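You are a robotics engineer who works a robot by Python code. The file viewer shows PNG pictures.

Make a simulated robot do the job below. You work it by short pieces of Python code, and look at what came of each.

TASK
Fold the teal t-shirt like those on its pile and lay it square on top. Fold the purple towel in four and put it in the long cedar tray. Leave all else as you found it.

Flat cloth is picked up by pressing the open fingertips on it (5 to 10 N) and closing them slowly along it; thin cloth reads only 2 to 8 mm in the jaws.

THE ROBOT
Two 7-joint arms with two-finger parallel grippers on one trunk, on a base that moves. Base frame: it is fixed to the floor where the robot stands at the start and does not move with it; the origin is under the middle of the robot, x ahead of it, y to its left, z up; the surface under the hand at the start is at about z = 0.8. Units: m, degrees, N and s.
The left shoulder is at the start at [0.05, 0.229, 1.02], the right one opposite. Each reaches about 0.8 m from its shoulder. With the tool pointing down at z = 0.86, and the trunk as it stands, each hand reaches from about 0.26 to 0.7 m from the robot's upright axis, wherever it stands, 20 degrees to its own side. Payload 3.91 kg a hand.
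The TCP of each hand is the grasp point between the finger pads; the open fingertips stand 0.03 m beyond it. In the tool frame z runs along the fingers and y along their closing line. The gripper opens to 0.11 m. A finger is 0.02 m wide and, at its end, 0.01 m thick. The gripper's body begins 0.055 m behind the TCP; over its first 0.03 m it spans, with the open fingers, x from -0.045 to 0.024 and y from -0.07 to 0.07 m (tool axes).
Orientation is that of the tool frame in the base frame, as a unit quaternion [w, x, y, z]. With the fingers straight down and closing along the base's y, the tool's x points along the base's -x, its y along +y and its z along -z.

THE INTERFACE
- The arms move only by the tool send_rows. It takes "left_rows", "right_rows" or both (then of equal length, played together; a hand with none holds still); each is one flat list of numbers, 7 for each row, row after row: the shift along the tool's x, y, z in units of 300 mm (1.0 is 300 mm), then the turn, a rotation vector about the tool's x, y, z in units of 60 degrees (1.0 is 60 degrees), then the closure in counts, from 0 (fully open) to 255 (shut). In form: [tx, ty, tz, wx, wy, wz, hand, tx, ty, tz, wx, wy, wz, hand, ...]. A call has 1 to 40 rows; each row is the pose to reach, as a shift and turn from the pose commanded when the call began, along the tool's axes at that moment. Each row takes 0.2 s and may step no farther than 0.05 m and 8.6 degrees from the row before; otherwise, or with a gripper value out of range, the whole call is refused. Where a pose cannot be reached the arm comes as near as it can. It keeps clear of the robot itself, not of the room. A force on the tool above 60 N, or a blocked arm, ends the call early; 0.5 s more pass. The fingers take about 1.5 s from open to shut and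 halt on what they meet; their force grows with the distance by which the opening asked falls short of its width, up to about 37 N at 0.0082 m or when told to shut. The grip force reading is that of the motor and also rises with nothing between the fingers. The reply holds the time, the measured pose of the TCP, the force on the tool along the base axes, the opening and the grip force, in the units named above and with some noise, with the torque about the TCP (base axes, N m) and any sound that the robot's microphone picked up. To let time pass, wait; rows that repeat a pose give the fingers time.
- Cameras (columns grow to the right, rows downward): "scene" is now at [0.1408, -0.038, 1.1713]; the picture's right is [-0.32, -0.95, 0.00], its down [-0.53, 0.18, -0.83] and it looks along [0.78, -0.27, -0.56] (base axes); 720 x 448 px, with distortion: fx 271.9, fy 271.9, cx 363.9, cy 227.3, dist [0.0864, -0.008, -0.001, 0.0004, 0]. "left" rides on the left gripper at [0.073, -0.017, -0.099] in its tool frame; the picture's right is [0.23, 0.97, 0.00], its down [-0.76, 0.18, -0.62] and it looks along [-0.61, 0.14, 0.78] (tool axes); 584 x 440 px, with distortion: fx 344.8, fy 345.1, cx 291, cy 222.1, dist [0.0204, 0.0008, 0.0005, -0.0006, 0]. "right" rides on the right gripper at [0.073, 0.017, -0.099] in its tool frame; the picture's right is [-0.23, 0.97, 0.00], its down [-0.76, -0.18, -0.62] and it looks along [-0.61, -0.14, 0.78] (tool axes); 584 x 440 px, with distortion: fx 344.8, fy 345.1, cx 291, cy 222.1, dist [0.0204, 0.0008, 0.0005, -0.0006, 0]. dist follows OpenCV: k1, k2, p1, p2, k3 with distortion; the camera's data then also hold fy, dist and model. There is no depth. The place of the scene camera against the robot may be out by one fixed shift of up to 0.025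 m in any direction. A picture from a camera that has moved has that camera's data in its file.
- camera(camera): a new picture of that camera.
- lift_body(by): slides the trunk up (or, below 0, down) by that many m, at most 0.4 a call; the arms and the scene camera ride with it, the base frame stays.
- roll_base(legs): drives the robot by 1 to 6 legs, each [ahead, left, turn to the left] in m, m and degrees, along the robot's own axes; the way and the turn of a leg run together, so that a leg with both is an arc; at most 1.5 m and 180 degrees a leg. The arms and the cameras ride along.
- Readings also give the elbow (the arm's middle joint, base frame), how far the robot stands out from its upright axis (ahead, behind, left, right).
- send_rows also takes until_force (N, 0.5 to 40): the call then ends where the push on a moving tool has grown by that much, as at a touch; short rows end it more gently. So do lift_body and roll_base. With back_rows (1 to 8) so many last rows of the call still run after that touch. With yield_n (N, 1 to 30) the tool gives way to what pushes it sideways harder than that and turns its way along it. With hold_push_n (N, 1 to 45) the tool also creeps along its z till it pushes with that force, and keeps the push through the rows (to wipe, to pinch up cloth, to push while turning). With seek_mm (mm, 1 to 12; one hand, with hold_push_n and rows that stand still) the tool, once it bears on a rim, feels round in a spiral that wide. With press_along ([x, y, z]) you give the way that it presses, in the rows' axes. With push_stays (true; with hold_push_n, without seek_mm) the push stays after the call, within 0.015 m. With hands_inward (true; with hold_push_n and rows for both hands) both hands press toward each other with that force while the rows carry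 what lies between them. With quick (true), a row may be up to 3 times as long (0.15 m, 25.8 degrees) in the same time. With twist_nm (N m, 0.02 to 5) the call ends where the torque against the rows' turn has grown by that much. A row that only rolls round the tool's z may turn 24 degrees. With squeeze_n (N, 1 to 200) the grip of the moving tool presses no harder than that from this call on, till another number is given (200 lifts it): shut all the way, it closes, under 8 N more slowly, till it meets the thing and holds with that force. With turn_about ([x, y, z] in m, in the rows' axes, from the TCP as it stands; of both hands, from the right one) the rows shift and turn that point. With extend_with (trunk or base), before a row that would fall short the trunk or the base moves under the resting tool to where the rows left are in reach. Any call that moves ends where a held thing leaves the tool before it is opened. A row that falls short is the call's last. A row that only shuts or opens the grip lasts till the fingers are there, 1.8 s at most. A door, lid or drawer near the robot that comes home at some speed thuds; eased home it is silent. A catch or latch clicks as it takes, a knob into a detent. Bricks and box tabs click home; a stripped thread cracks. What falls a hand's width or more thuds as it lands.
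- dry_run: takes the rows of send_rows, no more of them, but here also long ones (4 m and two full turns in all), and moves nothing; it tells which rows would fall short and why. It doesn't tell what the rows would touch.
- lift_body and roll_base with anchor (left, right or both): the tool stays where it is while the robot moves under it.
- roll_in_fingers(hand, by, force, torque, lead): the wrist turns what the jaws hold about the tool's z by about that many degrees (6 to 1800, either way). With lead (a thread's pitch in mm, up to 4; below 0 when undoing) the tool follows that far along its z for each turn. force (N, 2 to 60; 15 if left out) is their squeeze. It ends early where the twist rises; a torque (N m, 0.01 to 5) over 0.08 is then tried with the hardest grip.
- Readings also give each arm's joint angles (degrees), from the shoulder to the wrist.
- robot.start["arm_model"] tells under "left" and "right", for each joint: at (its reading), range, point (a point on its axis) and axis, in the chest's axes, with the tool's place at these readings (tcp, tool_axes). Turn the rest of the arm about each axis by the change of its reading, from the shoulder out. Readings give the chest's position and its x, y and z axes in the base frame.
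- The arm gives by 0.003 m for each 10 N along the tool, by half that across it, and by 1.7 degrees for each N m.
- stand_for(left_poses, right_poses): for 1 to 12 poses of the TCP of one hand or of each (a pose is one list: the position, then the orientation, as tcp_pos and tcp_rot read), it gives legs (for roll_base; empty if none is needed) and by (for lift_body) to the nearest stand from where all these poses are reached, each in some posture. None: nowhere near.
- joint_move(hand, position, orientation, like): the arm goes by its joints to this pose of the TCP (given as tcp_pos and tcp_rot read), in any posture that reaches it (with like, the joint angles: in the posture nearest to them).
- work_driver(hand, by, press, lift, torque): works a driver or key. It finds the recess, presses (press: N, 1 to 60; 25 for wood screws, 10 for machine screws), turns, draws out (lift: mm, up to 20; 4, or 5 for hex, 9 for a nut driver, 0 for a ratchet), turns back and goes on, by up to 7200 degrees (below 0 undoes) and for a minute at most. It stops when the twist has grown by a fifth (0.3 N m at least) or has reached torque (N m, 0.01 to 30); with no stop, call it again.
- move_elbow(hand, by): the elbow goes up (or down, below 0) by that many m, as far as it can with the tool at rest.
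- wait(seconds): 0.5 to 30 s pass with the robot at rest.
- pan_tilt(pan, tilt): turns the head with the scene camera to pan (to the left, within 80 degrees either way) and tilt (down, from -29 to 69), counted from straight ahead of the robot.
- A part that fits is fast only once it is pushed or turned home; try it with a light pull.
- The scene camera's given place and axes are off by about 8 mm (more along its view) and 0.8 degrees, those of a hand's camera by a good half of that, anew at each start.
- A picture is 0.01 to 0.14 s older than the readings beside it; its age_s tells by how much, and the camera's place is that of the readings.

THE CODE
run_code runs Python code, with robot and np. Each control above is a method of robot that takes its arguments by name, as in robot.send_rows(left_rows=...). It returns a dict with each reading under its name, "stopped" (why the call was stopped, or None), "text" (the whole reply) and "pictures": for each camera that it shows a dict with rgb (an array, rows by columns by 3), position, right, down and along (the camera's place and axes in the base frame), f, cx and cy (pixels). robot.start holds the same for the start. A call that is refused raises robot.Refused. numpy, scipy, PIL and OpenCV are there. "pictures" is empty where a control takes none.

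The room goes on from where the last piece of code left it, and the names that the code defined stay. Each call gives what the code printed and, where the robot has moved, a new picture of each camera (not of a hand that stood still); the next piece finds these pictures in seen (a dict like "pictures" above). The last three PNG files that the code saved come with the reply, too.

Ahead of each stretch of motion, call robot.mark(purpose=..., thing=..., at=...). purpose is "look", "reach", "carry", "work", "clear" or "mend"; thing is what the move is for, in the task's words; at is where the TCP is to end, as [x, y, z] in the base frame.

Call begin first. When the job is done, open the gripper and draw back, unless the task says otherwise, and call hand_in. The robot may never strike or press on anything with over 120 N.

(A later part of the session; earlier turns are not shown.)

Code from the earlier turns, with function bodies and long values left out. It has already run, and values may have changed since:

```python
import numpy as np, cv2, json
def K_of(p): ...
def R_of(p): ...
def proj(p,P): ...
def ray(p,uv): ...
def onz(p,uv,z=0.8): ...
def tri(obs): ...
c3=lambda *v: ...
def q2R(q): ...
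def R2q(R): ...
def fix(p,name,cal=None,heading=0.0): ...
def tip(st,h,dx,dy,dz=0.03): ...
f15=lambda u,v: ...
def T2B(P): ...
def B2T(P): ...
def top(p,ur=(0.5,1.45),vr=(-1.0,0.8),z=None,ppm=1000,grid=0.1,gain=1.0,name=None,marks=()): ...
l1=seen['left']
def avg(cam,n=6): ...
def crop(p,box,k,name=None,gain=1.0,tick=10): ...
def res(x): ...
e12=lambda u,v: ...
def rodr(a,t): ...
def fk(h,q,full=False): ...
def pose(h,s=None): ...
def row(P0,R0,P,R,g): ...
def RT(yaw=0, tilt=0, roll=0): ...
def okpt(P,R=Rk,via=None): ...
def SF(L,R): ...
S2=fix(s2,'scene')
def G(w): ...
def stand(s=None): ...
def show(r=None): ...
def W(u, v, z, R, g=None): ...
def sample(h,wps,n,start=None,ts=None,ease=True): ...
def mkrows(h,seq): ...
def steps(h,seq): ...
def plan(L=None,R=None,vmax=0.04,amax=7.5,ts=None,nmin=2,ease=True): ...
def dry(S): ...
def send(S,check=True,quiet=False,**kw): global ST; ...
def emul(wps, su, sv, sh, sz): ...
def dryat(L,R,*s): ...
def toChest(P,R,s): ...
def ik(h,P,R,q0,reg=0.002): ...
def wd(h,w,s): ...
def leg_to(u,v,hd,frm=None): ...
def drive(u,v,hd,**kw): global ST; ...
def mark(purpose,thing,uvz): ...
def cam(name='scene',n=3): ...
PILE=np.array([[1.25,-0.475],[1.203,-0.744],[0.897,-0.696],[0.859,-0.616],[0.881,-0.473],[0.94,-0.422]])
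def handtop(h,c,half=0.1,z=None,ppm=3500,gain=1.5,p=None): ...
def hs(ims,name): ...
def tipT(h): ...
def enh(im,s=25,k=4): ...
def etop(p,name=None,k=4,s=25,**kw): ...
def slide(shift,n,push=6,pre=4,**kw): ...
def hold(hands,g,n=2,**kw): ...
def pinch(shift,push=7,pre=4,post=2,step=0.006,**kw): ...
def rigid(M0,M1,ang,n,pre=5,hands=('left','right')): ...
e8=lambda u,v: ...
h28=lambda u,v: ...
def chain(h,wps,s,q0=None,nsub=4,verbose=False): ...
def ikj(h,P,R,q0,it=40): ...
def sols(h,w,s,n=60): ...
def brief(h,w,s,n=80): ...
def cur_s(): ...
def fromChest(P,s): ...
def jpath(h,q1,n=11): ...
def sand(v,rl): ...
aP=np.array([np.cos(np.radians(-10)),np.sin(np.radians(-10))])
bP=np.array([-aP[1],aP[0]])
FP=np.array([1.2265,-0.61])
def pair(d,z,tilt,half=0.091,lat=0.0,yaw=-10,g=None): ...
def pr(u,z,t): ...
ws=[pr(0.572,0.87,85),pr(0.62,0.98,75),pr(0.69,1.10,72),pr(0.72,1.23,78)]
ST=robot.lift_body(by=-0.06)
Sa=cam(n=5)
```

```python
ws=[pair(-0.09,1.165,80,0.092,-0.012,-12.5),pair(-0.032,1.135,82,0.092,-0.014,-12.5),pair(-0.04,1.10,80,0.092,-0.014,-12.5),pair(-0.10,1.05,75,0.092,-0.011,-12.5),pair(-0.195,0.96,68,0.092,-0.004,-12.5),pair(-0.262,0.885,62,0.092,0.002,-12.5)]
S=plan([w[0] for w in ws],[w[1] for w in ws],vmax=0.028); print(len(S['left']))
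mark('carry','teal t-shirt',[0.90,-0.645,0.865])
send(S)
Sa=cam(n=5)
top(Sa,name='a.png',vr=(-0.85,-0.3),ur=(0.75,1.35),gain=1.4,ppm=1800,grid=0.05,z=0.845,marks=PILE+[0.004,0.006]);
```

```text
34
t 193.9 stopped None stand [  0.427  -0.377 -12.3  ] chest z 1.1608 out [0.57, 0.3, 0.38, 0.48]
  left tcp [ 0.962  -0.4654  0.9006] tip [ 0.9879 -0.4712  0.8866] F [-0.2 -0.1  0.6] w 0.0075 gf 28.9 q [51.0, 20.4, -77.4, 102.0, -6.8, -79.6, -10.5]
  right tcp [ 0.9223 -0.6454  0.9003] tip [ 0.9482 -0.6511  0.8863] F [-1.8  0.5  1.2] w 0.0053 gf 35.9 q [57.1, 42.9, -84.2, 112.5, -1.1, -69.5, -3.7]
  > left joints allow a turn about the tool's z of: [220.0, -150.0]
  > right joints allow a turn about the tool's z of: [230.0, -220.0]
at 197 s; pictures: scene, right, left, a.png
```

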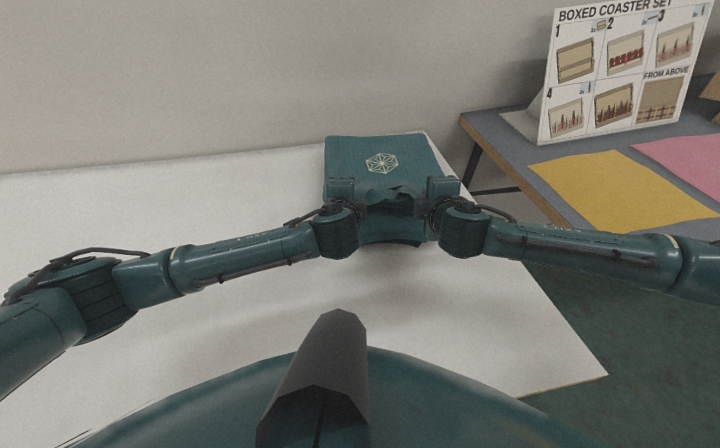

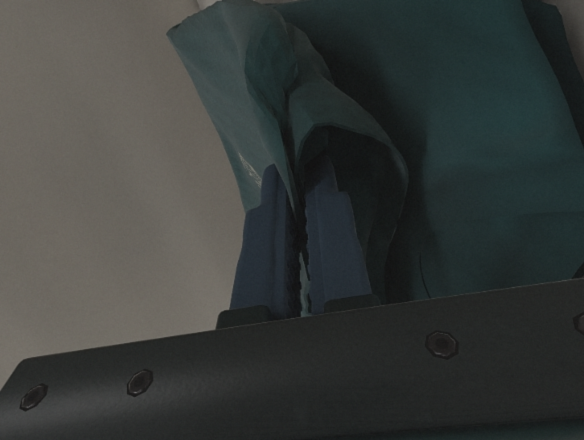

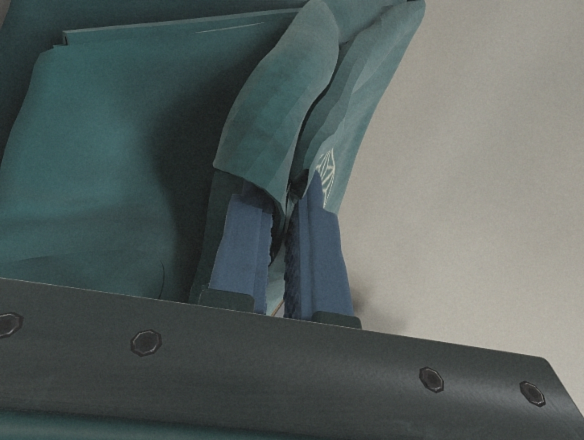

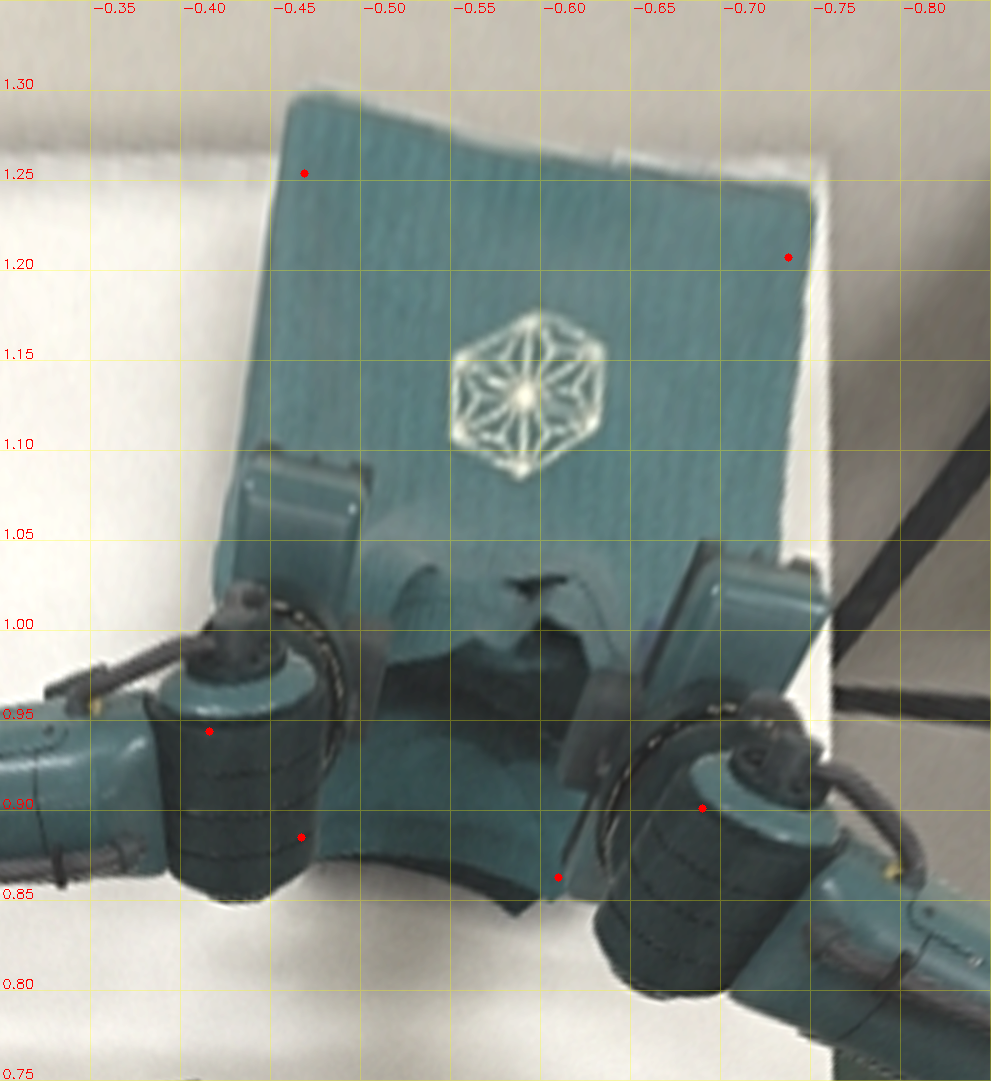

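```python
ws=[pair(-0.294,0.887,64,0.092,0.003,-12),pair(-0.294,0.848,64,0.092,0.003,-12)]
send(plan([w[0] for w in ws],[w[1] for w in ws],vmax=0.012))
Sa=cam(n=5)
top(Sa,name='a.png',vr=(-0.85,-0.3),ur=(0.75,1.35),gain=1.4,ppm=1800,grid=0.05,z=0.848,marks=PILE+[0.004,0.006]);
hs([crop(cam('left'),(0,0,584,330),1.6,gain=1.7),crop(cam('right'),(0,0,584,330),1.6,gain=2.5)],'b.png')
```

```text
t 204.2 stopped None stand [  0.427  -0.377 -12.3  ] chest z 1.1603 out [0.54, 0.3, 0.38, 0.49]
  left tcp [ 0.9294 -0.4607  0.8684] tip [ 0.9559 -0.4662  0.8557] F [-1.5  2.6 14.3] w 0.0073 gf 28.3 q [46.7, 20.6, -82.3, 103.2, -15.4, -81.3, -4.9]
  right tcp [ 0.8916 -0.6401  0.8674] tip [ 0.9182 -0.6457  0.8547] F [-3.9 -0.4 11.8] w 0.0051 gf 36.1 q [51.6, 44.1, -87.8, 114.0, -12.6, -69.7, 2.7]
  > left joints allow a turn about the tool's z of: [230.0, -150.0]
  > right joints allow a turn about the tool's z of: [240.0, -220.0]
at 204 s; pictures: scene, right, left, a.png, b.png
```

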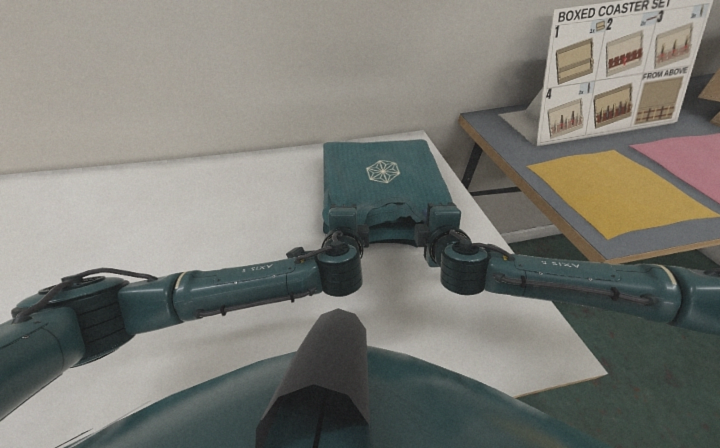

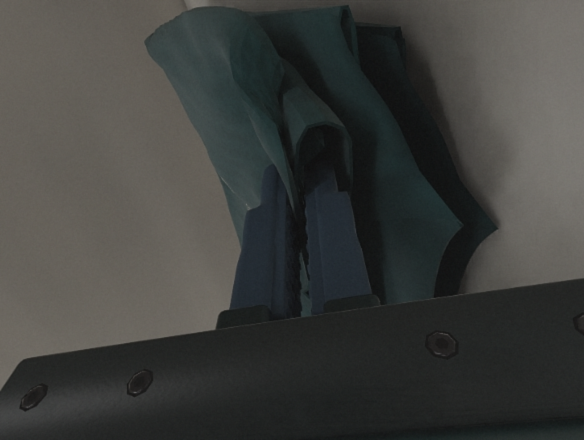

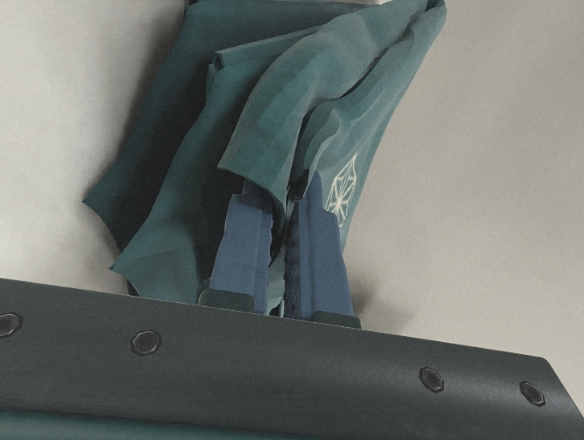

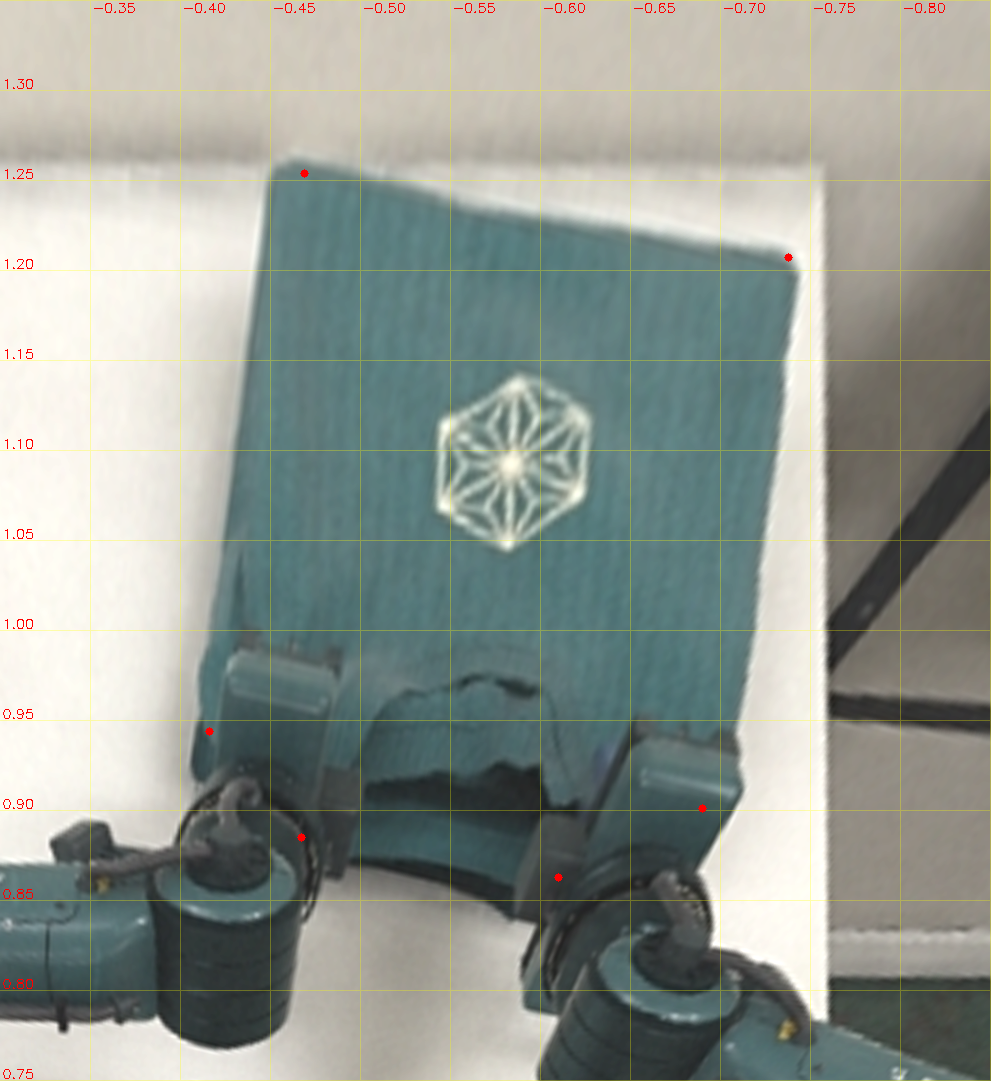

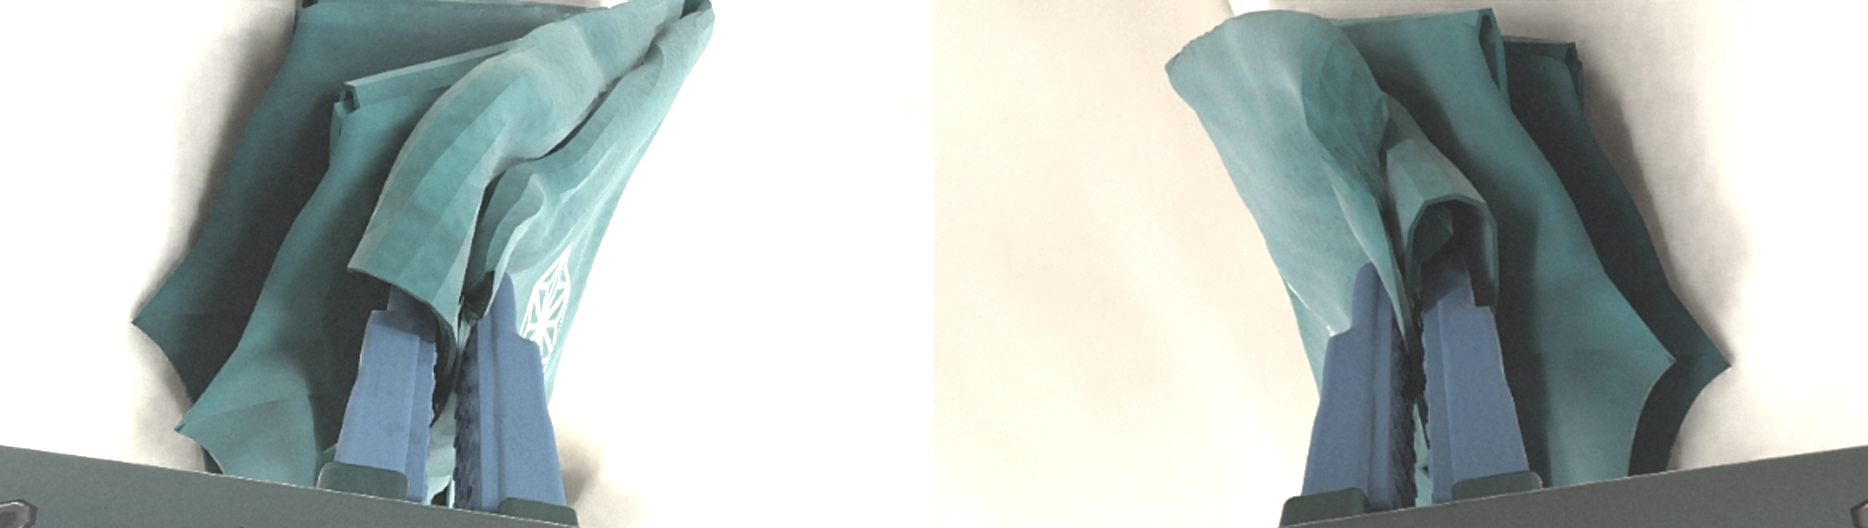

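```python
mark('clear','teal t-shirt',[0.76,-0.66,0.96])
g=G(0.024)
ws=[pair(-0.294,0.866,66,0.092,0.003,-12,g),pair(-0.294,0.868,66,0.092,0.003,-12,g),pair(-0.385,0.878,66,0.092,0.003,-12,g),pair(-0.44,0.94,50,0.16,0.02,-12,G(.04))]
send(plan([w[0] for w in ws],[w[1] for w in ws],vmax=0.035,ts=np.array([.6,1.0,2.0,3.2]),ease=False,nmin=14))
Sa=cam(n=6)
top(Sa,name='a.png',vr=(-0.85,-0.3),ur=(0.75,1.35),gain=1.4,ppm=1800,grid=0.05,z=0.848,marks=PILE+[0.004,0.006]);
hs([crop(cam('left'),(0,0,584,330),1.6,gain=1.5),crop(cam('right'),(0,0,584,330),1.6,gain=2.2)],'b.png')
crop(Sa,(300,125,480,265),8,'c.png',gain=1.5);
```

```text
DRY: right hand would fall short: row 12, 13, 14 (row 12: joint 4 at its end (1 is at the shoulder); short by 0.005 m and 1.0 degrees; the last pose is in reach with the trunk moved by 0.1 m; with extend_with the robot looks for a place from which the rows are in reach)
Traceback (most recent call last):
  File "code71", line 5, in <module>
    send(plan([w[0] for w in ws],[w[1] for w in ws],vmax=0.035,ts=np.array([.6,1.0,2.0,3.2]),ease=False,nmin=14))
    ~~~~^^^^^^^^^^^^^^^^^^^^^^^^^^^^^^^^^^^^^^^^^^^^^^^^^^^^^^^^^^^^^^^^^^^^^^^^^^^^^^^^^^^^^^^^^^^^^^^^^^^^^^^^^
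  File "code17", line 53, in send
    if 'every row' not in t: print('DRY:',t); raise Exception('dry run falls short')
                                              ^^^^^^^^^^^^^^^^^^^^^^^^^^^^^^^^^^^^^^
Exception: dry run falls short
at 204 s; pictures: scene
```

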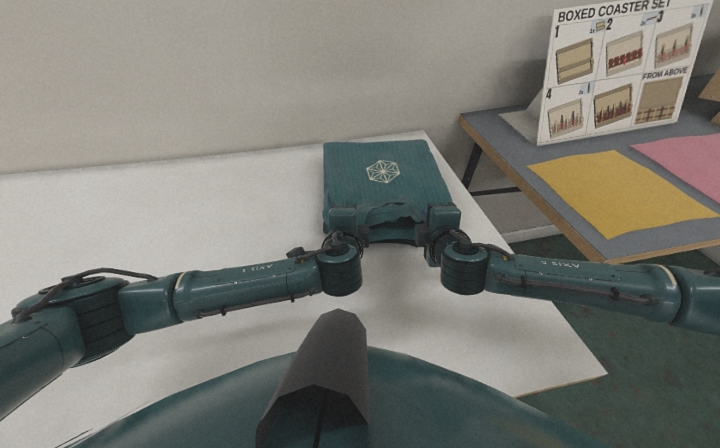

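```python
dz=0.007
ws=[pair(-0.294,0.866+dz,66,0.092,0.003,-12,g),pair(-0.294,0.868+dz,66,0.092,0.003,-12,g),pair(-0.385,0.878+dz,66,0.092,0.003,-12,g),pair(-0.41,0.91,50,0.16,0.02,-12,G(.04))]
send(plan([w[0] for w in ws],[w[1] for w in ws],vmax=0.035,ts=np.array([.6,1.0,2.0,3.0]),ease=False,nmin=13))
Sa=cam(n=6)
top(Sa,name='a.png',vr=(-0.85,-0.3),ur=(0.75,1.35),gain=1.4,ppm=1800,grid=0.05,z=0.848,marks=PILE+[0.004,0.006]);
hs([crop(cam('left'),(0,0,584,330),1.6,gain=1.5),crop(cam('right'),(0,0,584,330),1.6,gain=2.2)],'b.png')
crop(Sa,(300,125,480,265),8,'c.png',gain=1.5);
```

```text
t 207.7 stopped None stand [  0.427  -0.377 -12.3  ] chest z 1.1606 out [0.44, 0.3, 0.47, 0.56]
  left tcp [ 0.8385 -0.3578  0.9245] tip [ 0.8606 -0.3626  0.9048] F [-0.5  0.3  0.4] w 0.0401 gf 0.0 q [43.5, 37.1, -72.6, 137.0, 5.2, -99.8, -13.2]
  right tcp [ 0.7712 -0.6707  0.9254] tip [ 0.7934 -0.6753  0.9057] F [-1.5  0.4  1. ] w 0.0405 gf 0.0 q [55.2, 64.6, -83.3, 142.8, 12.4, -78.6, -5.5]
  > left joints allow a turn about the tool's z of: [230.0, -160.0]
  > right joints allow a turn about the tool's z of: [260.0, -200.0]
at 208 s; pictures: scene, right, left, a.png, b.png, c.png
```

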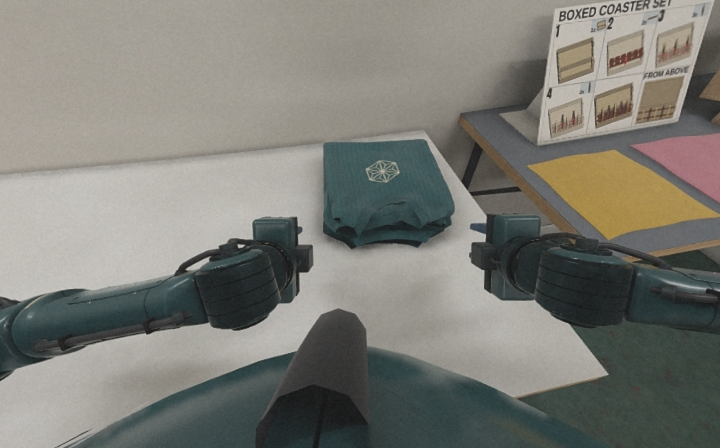

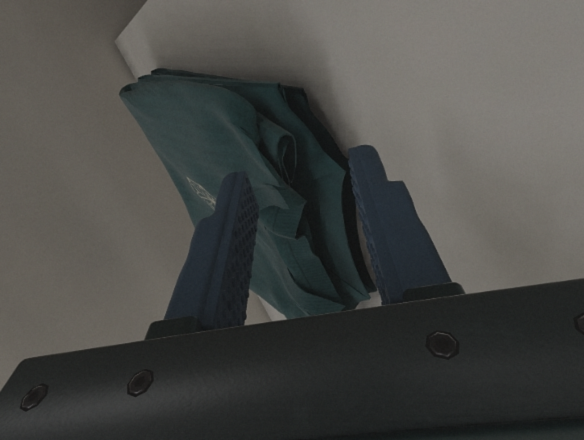

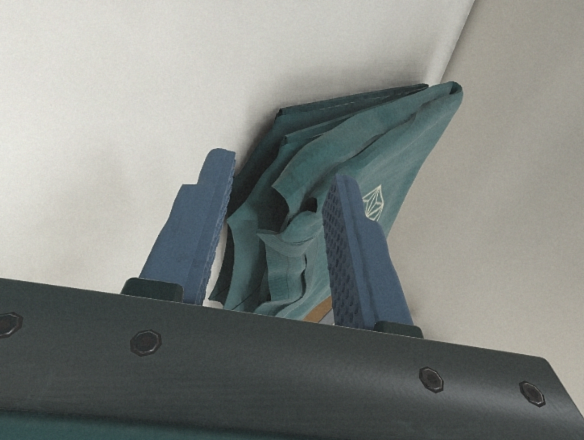

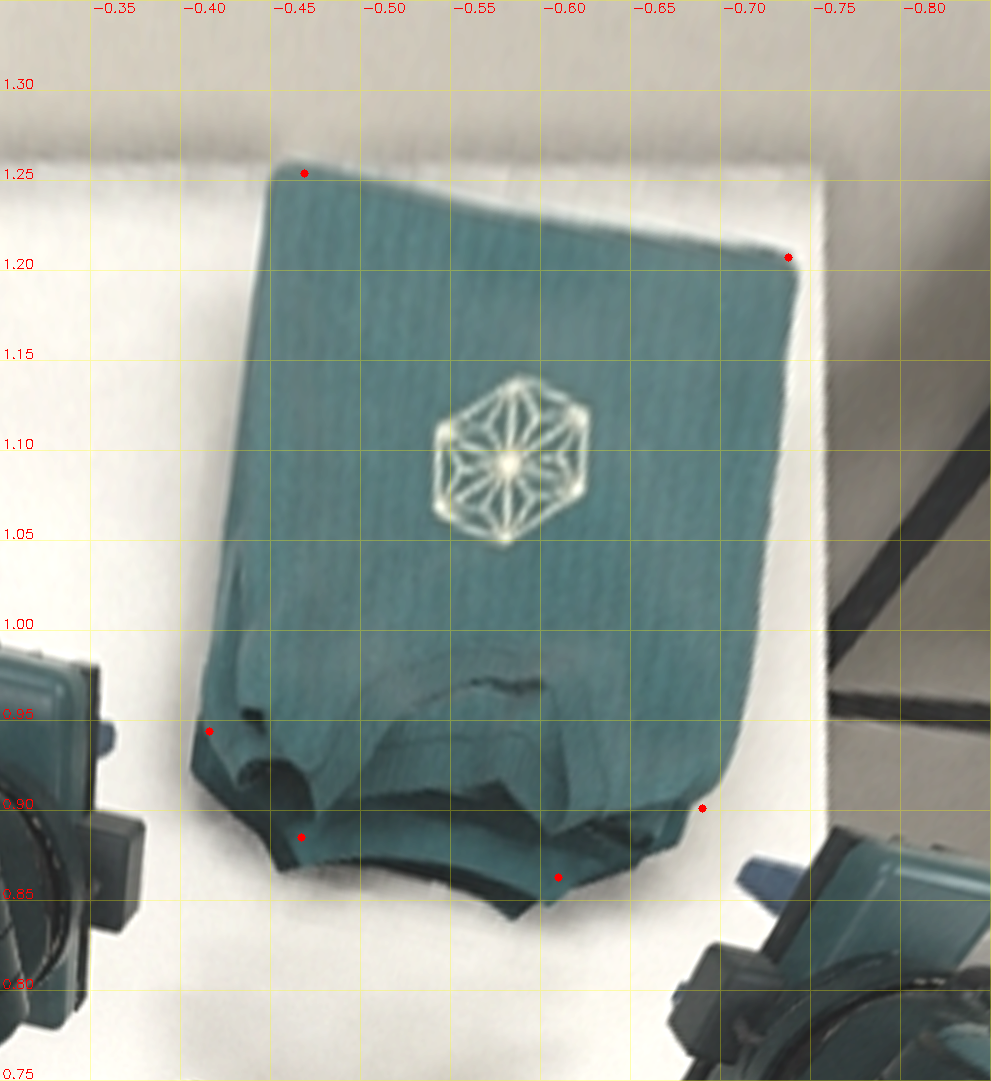

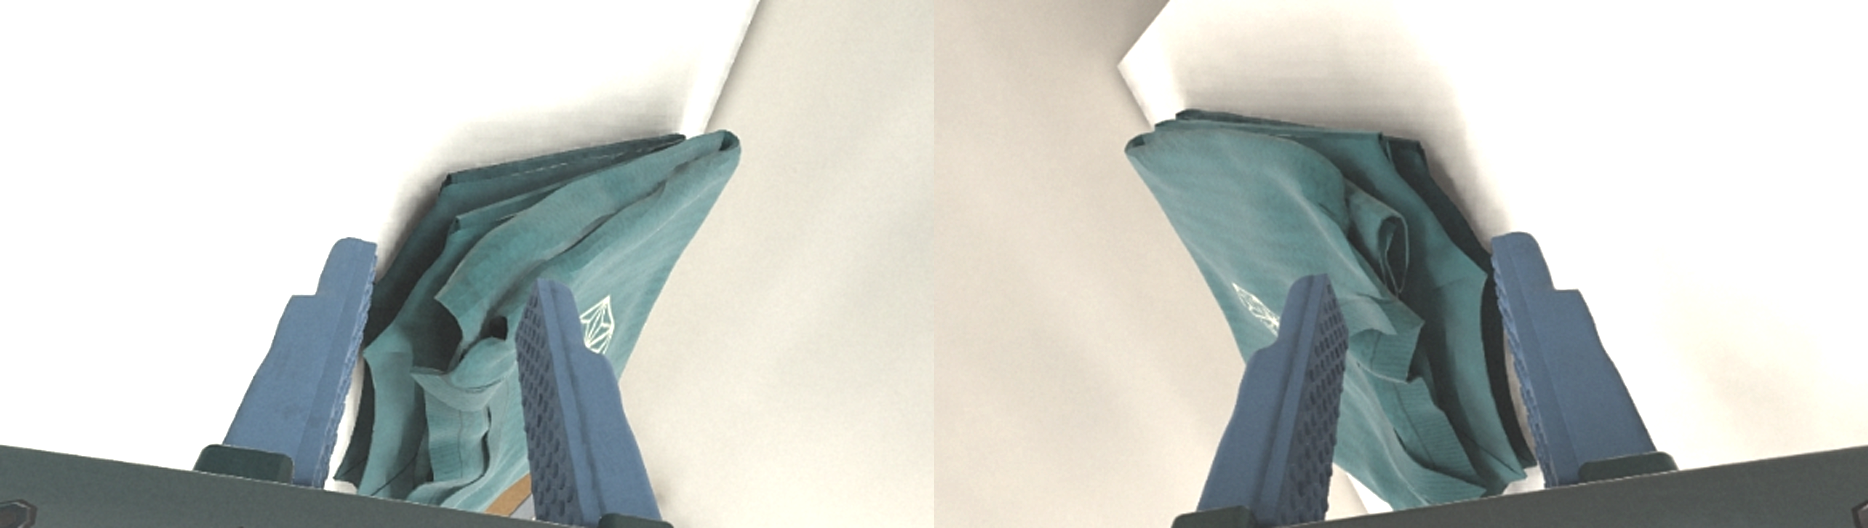

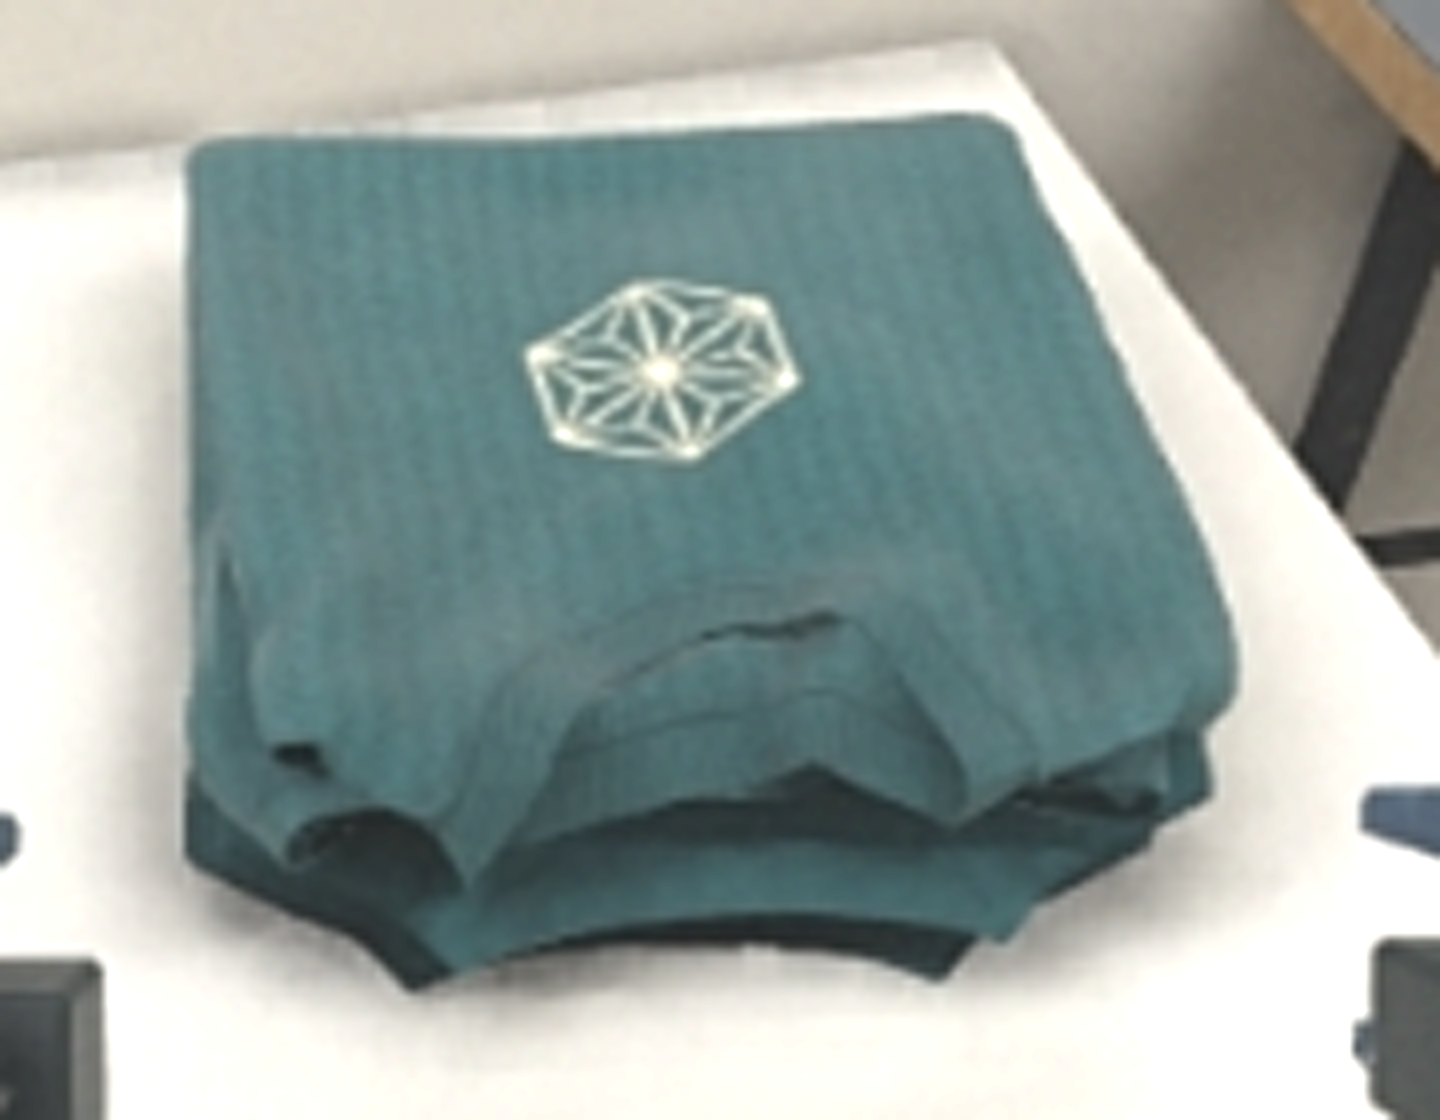

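```python
La=cam('left',5); Ra=cam('right',5); Sp=Sa
k8=lambda u,v:(np.array([u,v])+.5)/8-.5+[300,125]; h16=lambda u,v:(np.array([u,v])+.5)/1.6-.5
for nm,o in [('print',[(Sa,k8(660,371)),(La,h16(598,327))]),('neckL',[(Sa,k8(470,885)),(La,h16(412,374))]),('neckR',[(Sa,k8(962,826)),(Ra,h16(1424-934,320))]),
  ('farL',[(Sa,k8(190,152)),(La,h16(741,147))]),('farR',[(Sa,k8(1012,130)),(Ra,h16(1125-934,150))]),('hemL',[(Sa,k8(290,862)),(La,h16(437,294))]),('pile neckL',[(Sa,k8(455,975)),(La,h16(363,350))]),('pile neckR',[(Sa,k8(1008,942)),(Ra,h16(1490-934,276))]),('backcollar',[(Sa,k8(815,765)),(Ra,h16(1425-934,382))])]:
    X,e=tri(o); print(nm,B2T(X).round(3),e)
def rot90(im,k): return np.ascontiguousarray(np.rot90(im,k))
a=rot90(crop(La,(190,70,480,330),4,gain=1.7),1); b=rot90(crop(Ra,(100,60,390,320),4,gain=2.6),-1); hs([a,b],'a.png')
```

```text
print [ 1.101 -0.58   0.851] [0.0083, 0.0083]
neckL [ 0.899 -0.477  0.847] [0.0023, 0.0023]
neckR [ 0.89  -0.611  0.847] [0.0031, 0.0031]
farL [ 1.213 -0.449  0.873] [0.0002, 0.0002]
farR [ 1.167 -0.731  0.872] [0.0055, 0.0055]
hemL [ 0.915 -0.432  0.849] [0.0008, 0.0008]
pile neckL [ 0.889 -0.47   0.824] [0.0021, 0.0021]
pile neckR [ 0.87  -0.621  0.817] [0.002, 0.002]
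backcollar [ 0.908 -0.573  0.856] [0.0015, 0.0015]
at 208 s; pictures: none, as the robot has not moved
```

View /workdir/runs/start0/a.png

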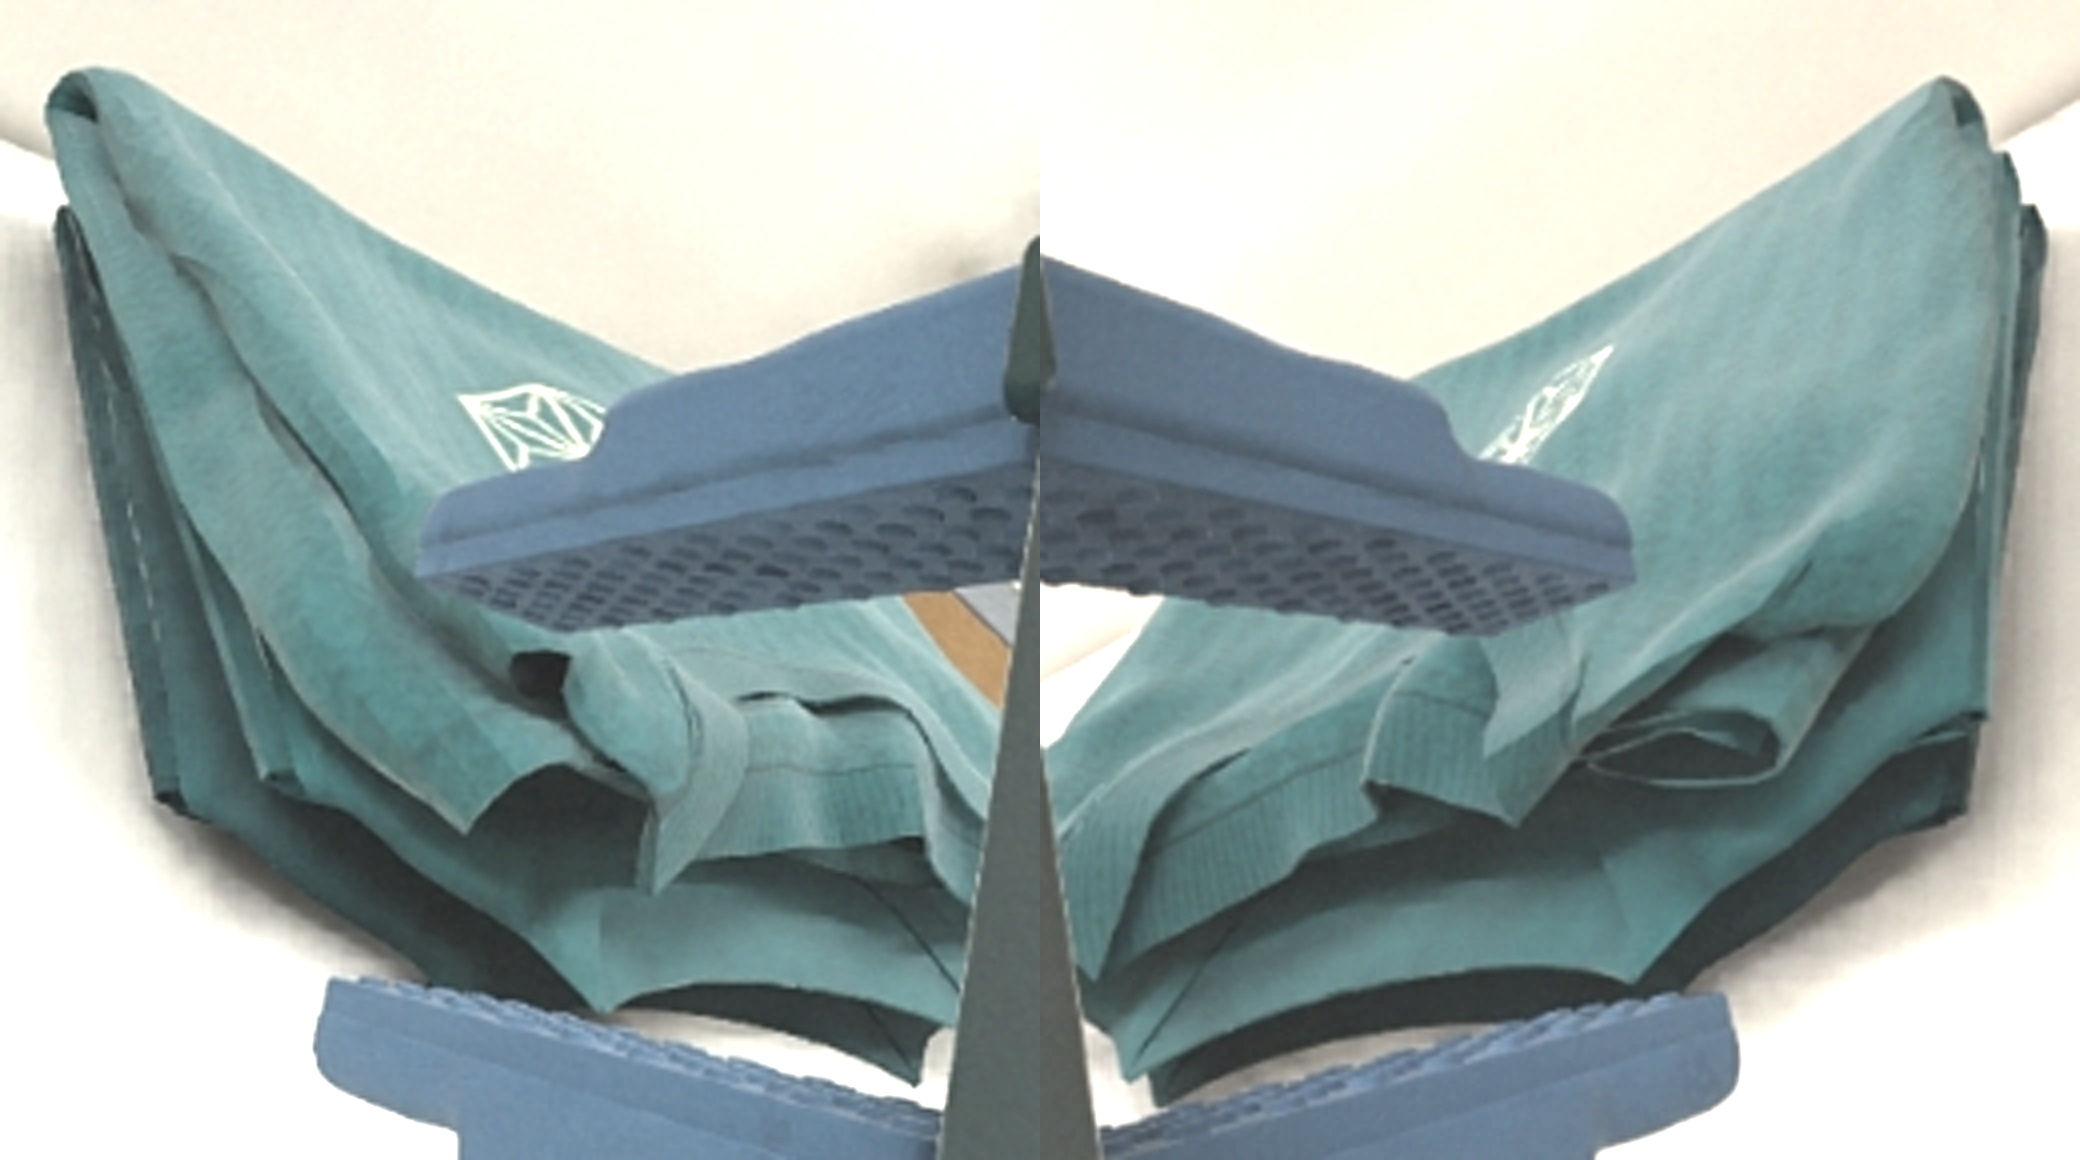

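```python
mark('reach','purple towel',[0.70,0.52,1.03])
drive(0.34,0.04,20)
Sa=cam(n=4)
send(plan([W(0.68,0.42,1.0,RT(20,25,45),G(.05)),W(0.66,0.50,1.02,RT(20,0,0),G(.05))],[W(0.74,-0.16,0.96,RT(20,25,-45),G(.05)),W(0.70,-0.2,0.98,RT(20,10,0),G(.05))]))
La=cam('left',4); Sb=cam(n=4)
crop(La,(0,0,584,330),3,'a.png',gain=1.3)
crop(Sa,(140,160,340,320),8,'b.png',gain=1.3);
```

```text
t 212.0 stopped None stand [ 0.342  0.025 19.5  ] chest z 1.1607 out [0.44, 0.3, 0.47, 0.56]
  left tcp [0.6795 0.2605 0.9246] tip [0.7008 0.268  0.9049] F [-0.5 -0.   0.6] w 0.0401 gf 0.2 q [43.5, 37.1, -72.7, 137.0, 5.1, -99.8, -13.1]
  right tcp [ 0.7871 -0.0415  0.9247] tip [ 0.8084 -0.0338  0.905 ] F [-1.6 -0.5  1.2] w 0.0405 gf 0.0 q [55.2, 64.6, -83.4, 142.7, 12.3, -78.6, -5.5]
DRY: right hand would fall short: row 2, 3, 4, 5, 6, 7, 8, 9, 10, 11, 12, 13, 14, 15, 16, 17, 18, 19, 20, 21, 22 (row 2: joint 4 at its end (1 is at the shoulder); short by 0.006 m and 1.0 degrees; the last pose is in reach with the trunk moved by -0.1 m; with extend_with the robot looks for a place from which the rows are in reach)
Traceback (most recent call last):
  File "code74", line 5, in <module>
    send(plan([W(0.68,0.42,1.0,RT(20,25,45),G(.05)),W(0.66,0.50,1.02,RT(20,0,0),G(.05))],[W(0.74,-0.16,0.96,RT(20,25,-45),G(.05)),W(0.70,-0.2,0.98,RT(20,10,0),G(.05))]))
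    ~~~~^^^^^^^^^^^^^^^^^^^^^^^^^^^^^^^^^^^^^^^^^^^^^^^^^^^^^^^^^^^^^^^^^^^^^^^^^^^^^^^^^^^^^^^^^^^^^^^^^^^^^^^^^^^^^^^^^^^^^^^^^^^^^^^^^^^^^^^^^^^^^^^^^^^^^^^^^^^^^^^^^
  File "code17", line 53, in send
    if 'every row' not in t: print('DRY:',t); raise Exception('dry run falls short')
                                              ^^^^^^^^^^^^^^^^^^^^^^^^^^^^^^^^^^^^^^
Exception: dry run falls short
at 212 s; pictures: scene, right, left
```

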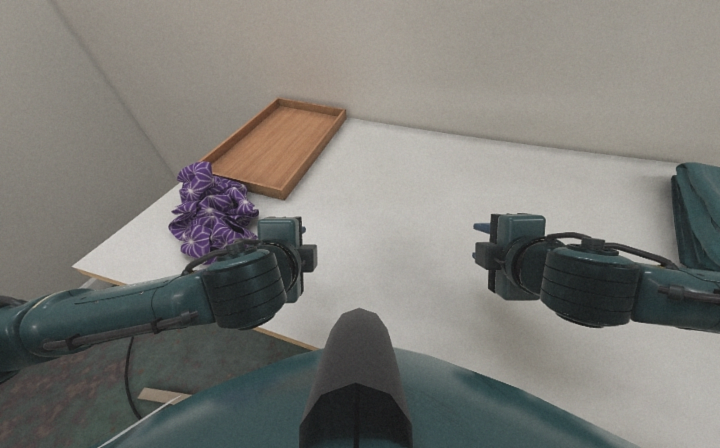

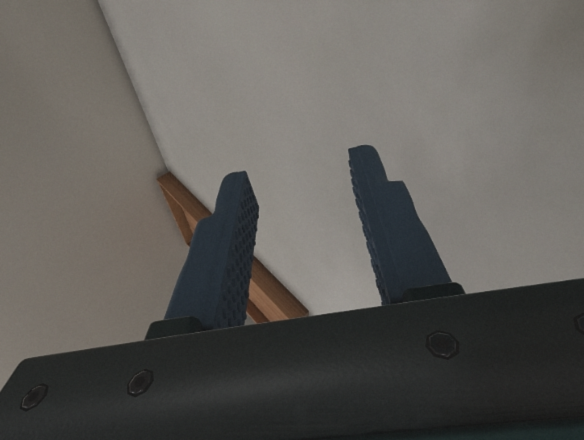

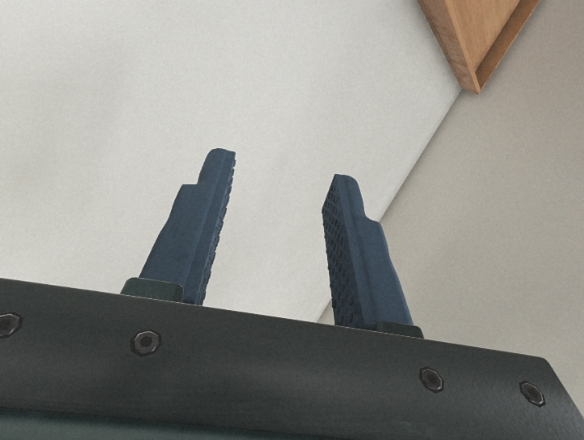

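```python
send(plan([W(0.70,0.40,0.97,RT(20,25,45),G(.05)),W(0.715,0.53,0.99,RT(20,0,0),G(.05))],None))
La=cam('left',4); Sb=cam(n=4)
crop(La,(0,0,584,330),3,'a.png',gain=1.3)
crop(Sa,(150,150,290,270),10,'b.png',gain=1.4);
crop(l1,(280,195,400,335),9,'c.png',gain=1.3);
```

```text
t 216.9 stopped None stand [ 0.342  0.025 19.5  ] chest z 1.1607 out [0.57, 0.3, 0.53, 0.56]
  left tcp [0.7148 0.5303 1.0198] tip [0.7149 0.5302 0.9898] F [ 0.2 -0.4  0.2] w 0.0502 gf 0.0 q [77.3, 51.7, -61.2, 81.4, 79.2, -107.0, 26.5]
  right tcp [ 0.7867 -0.041   0.9249] tip [ 0.8081 -0.0333  0.9052] F [-1.7 -0.5  1.2] w 0.0405 gf 0.1 q [55.2, 64.6, -83.4, 142.7, 12.3, -78.6, -5.5]
  > left joints allow a turn about the tool's z of: [200.0, -140.0]
at 217 s; pictures: scene, left, a.png, b.png, c.png
```

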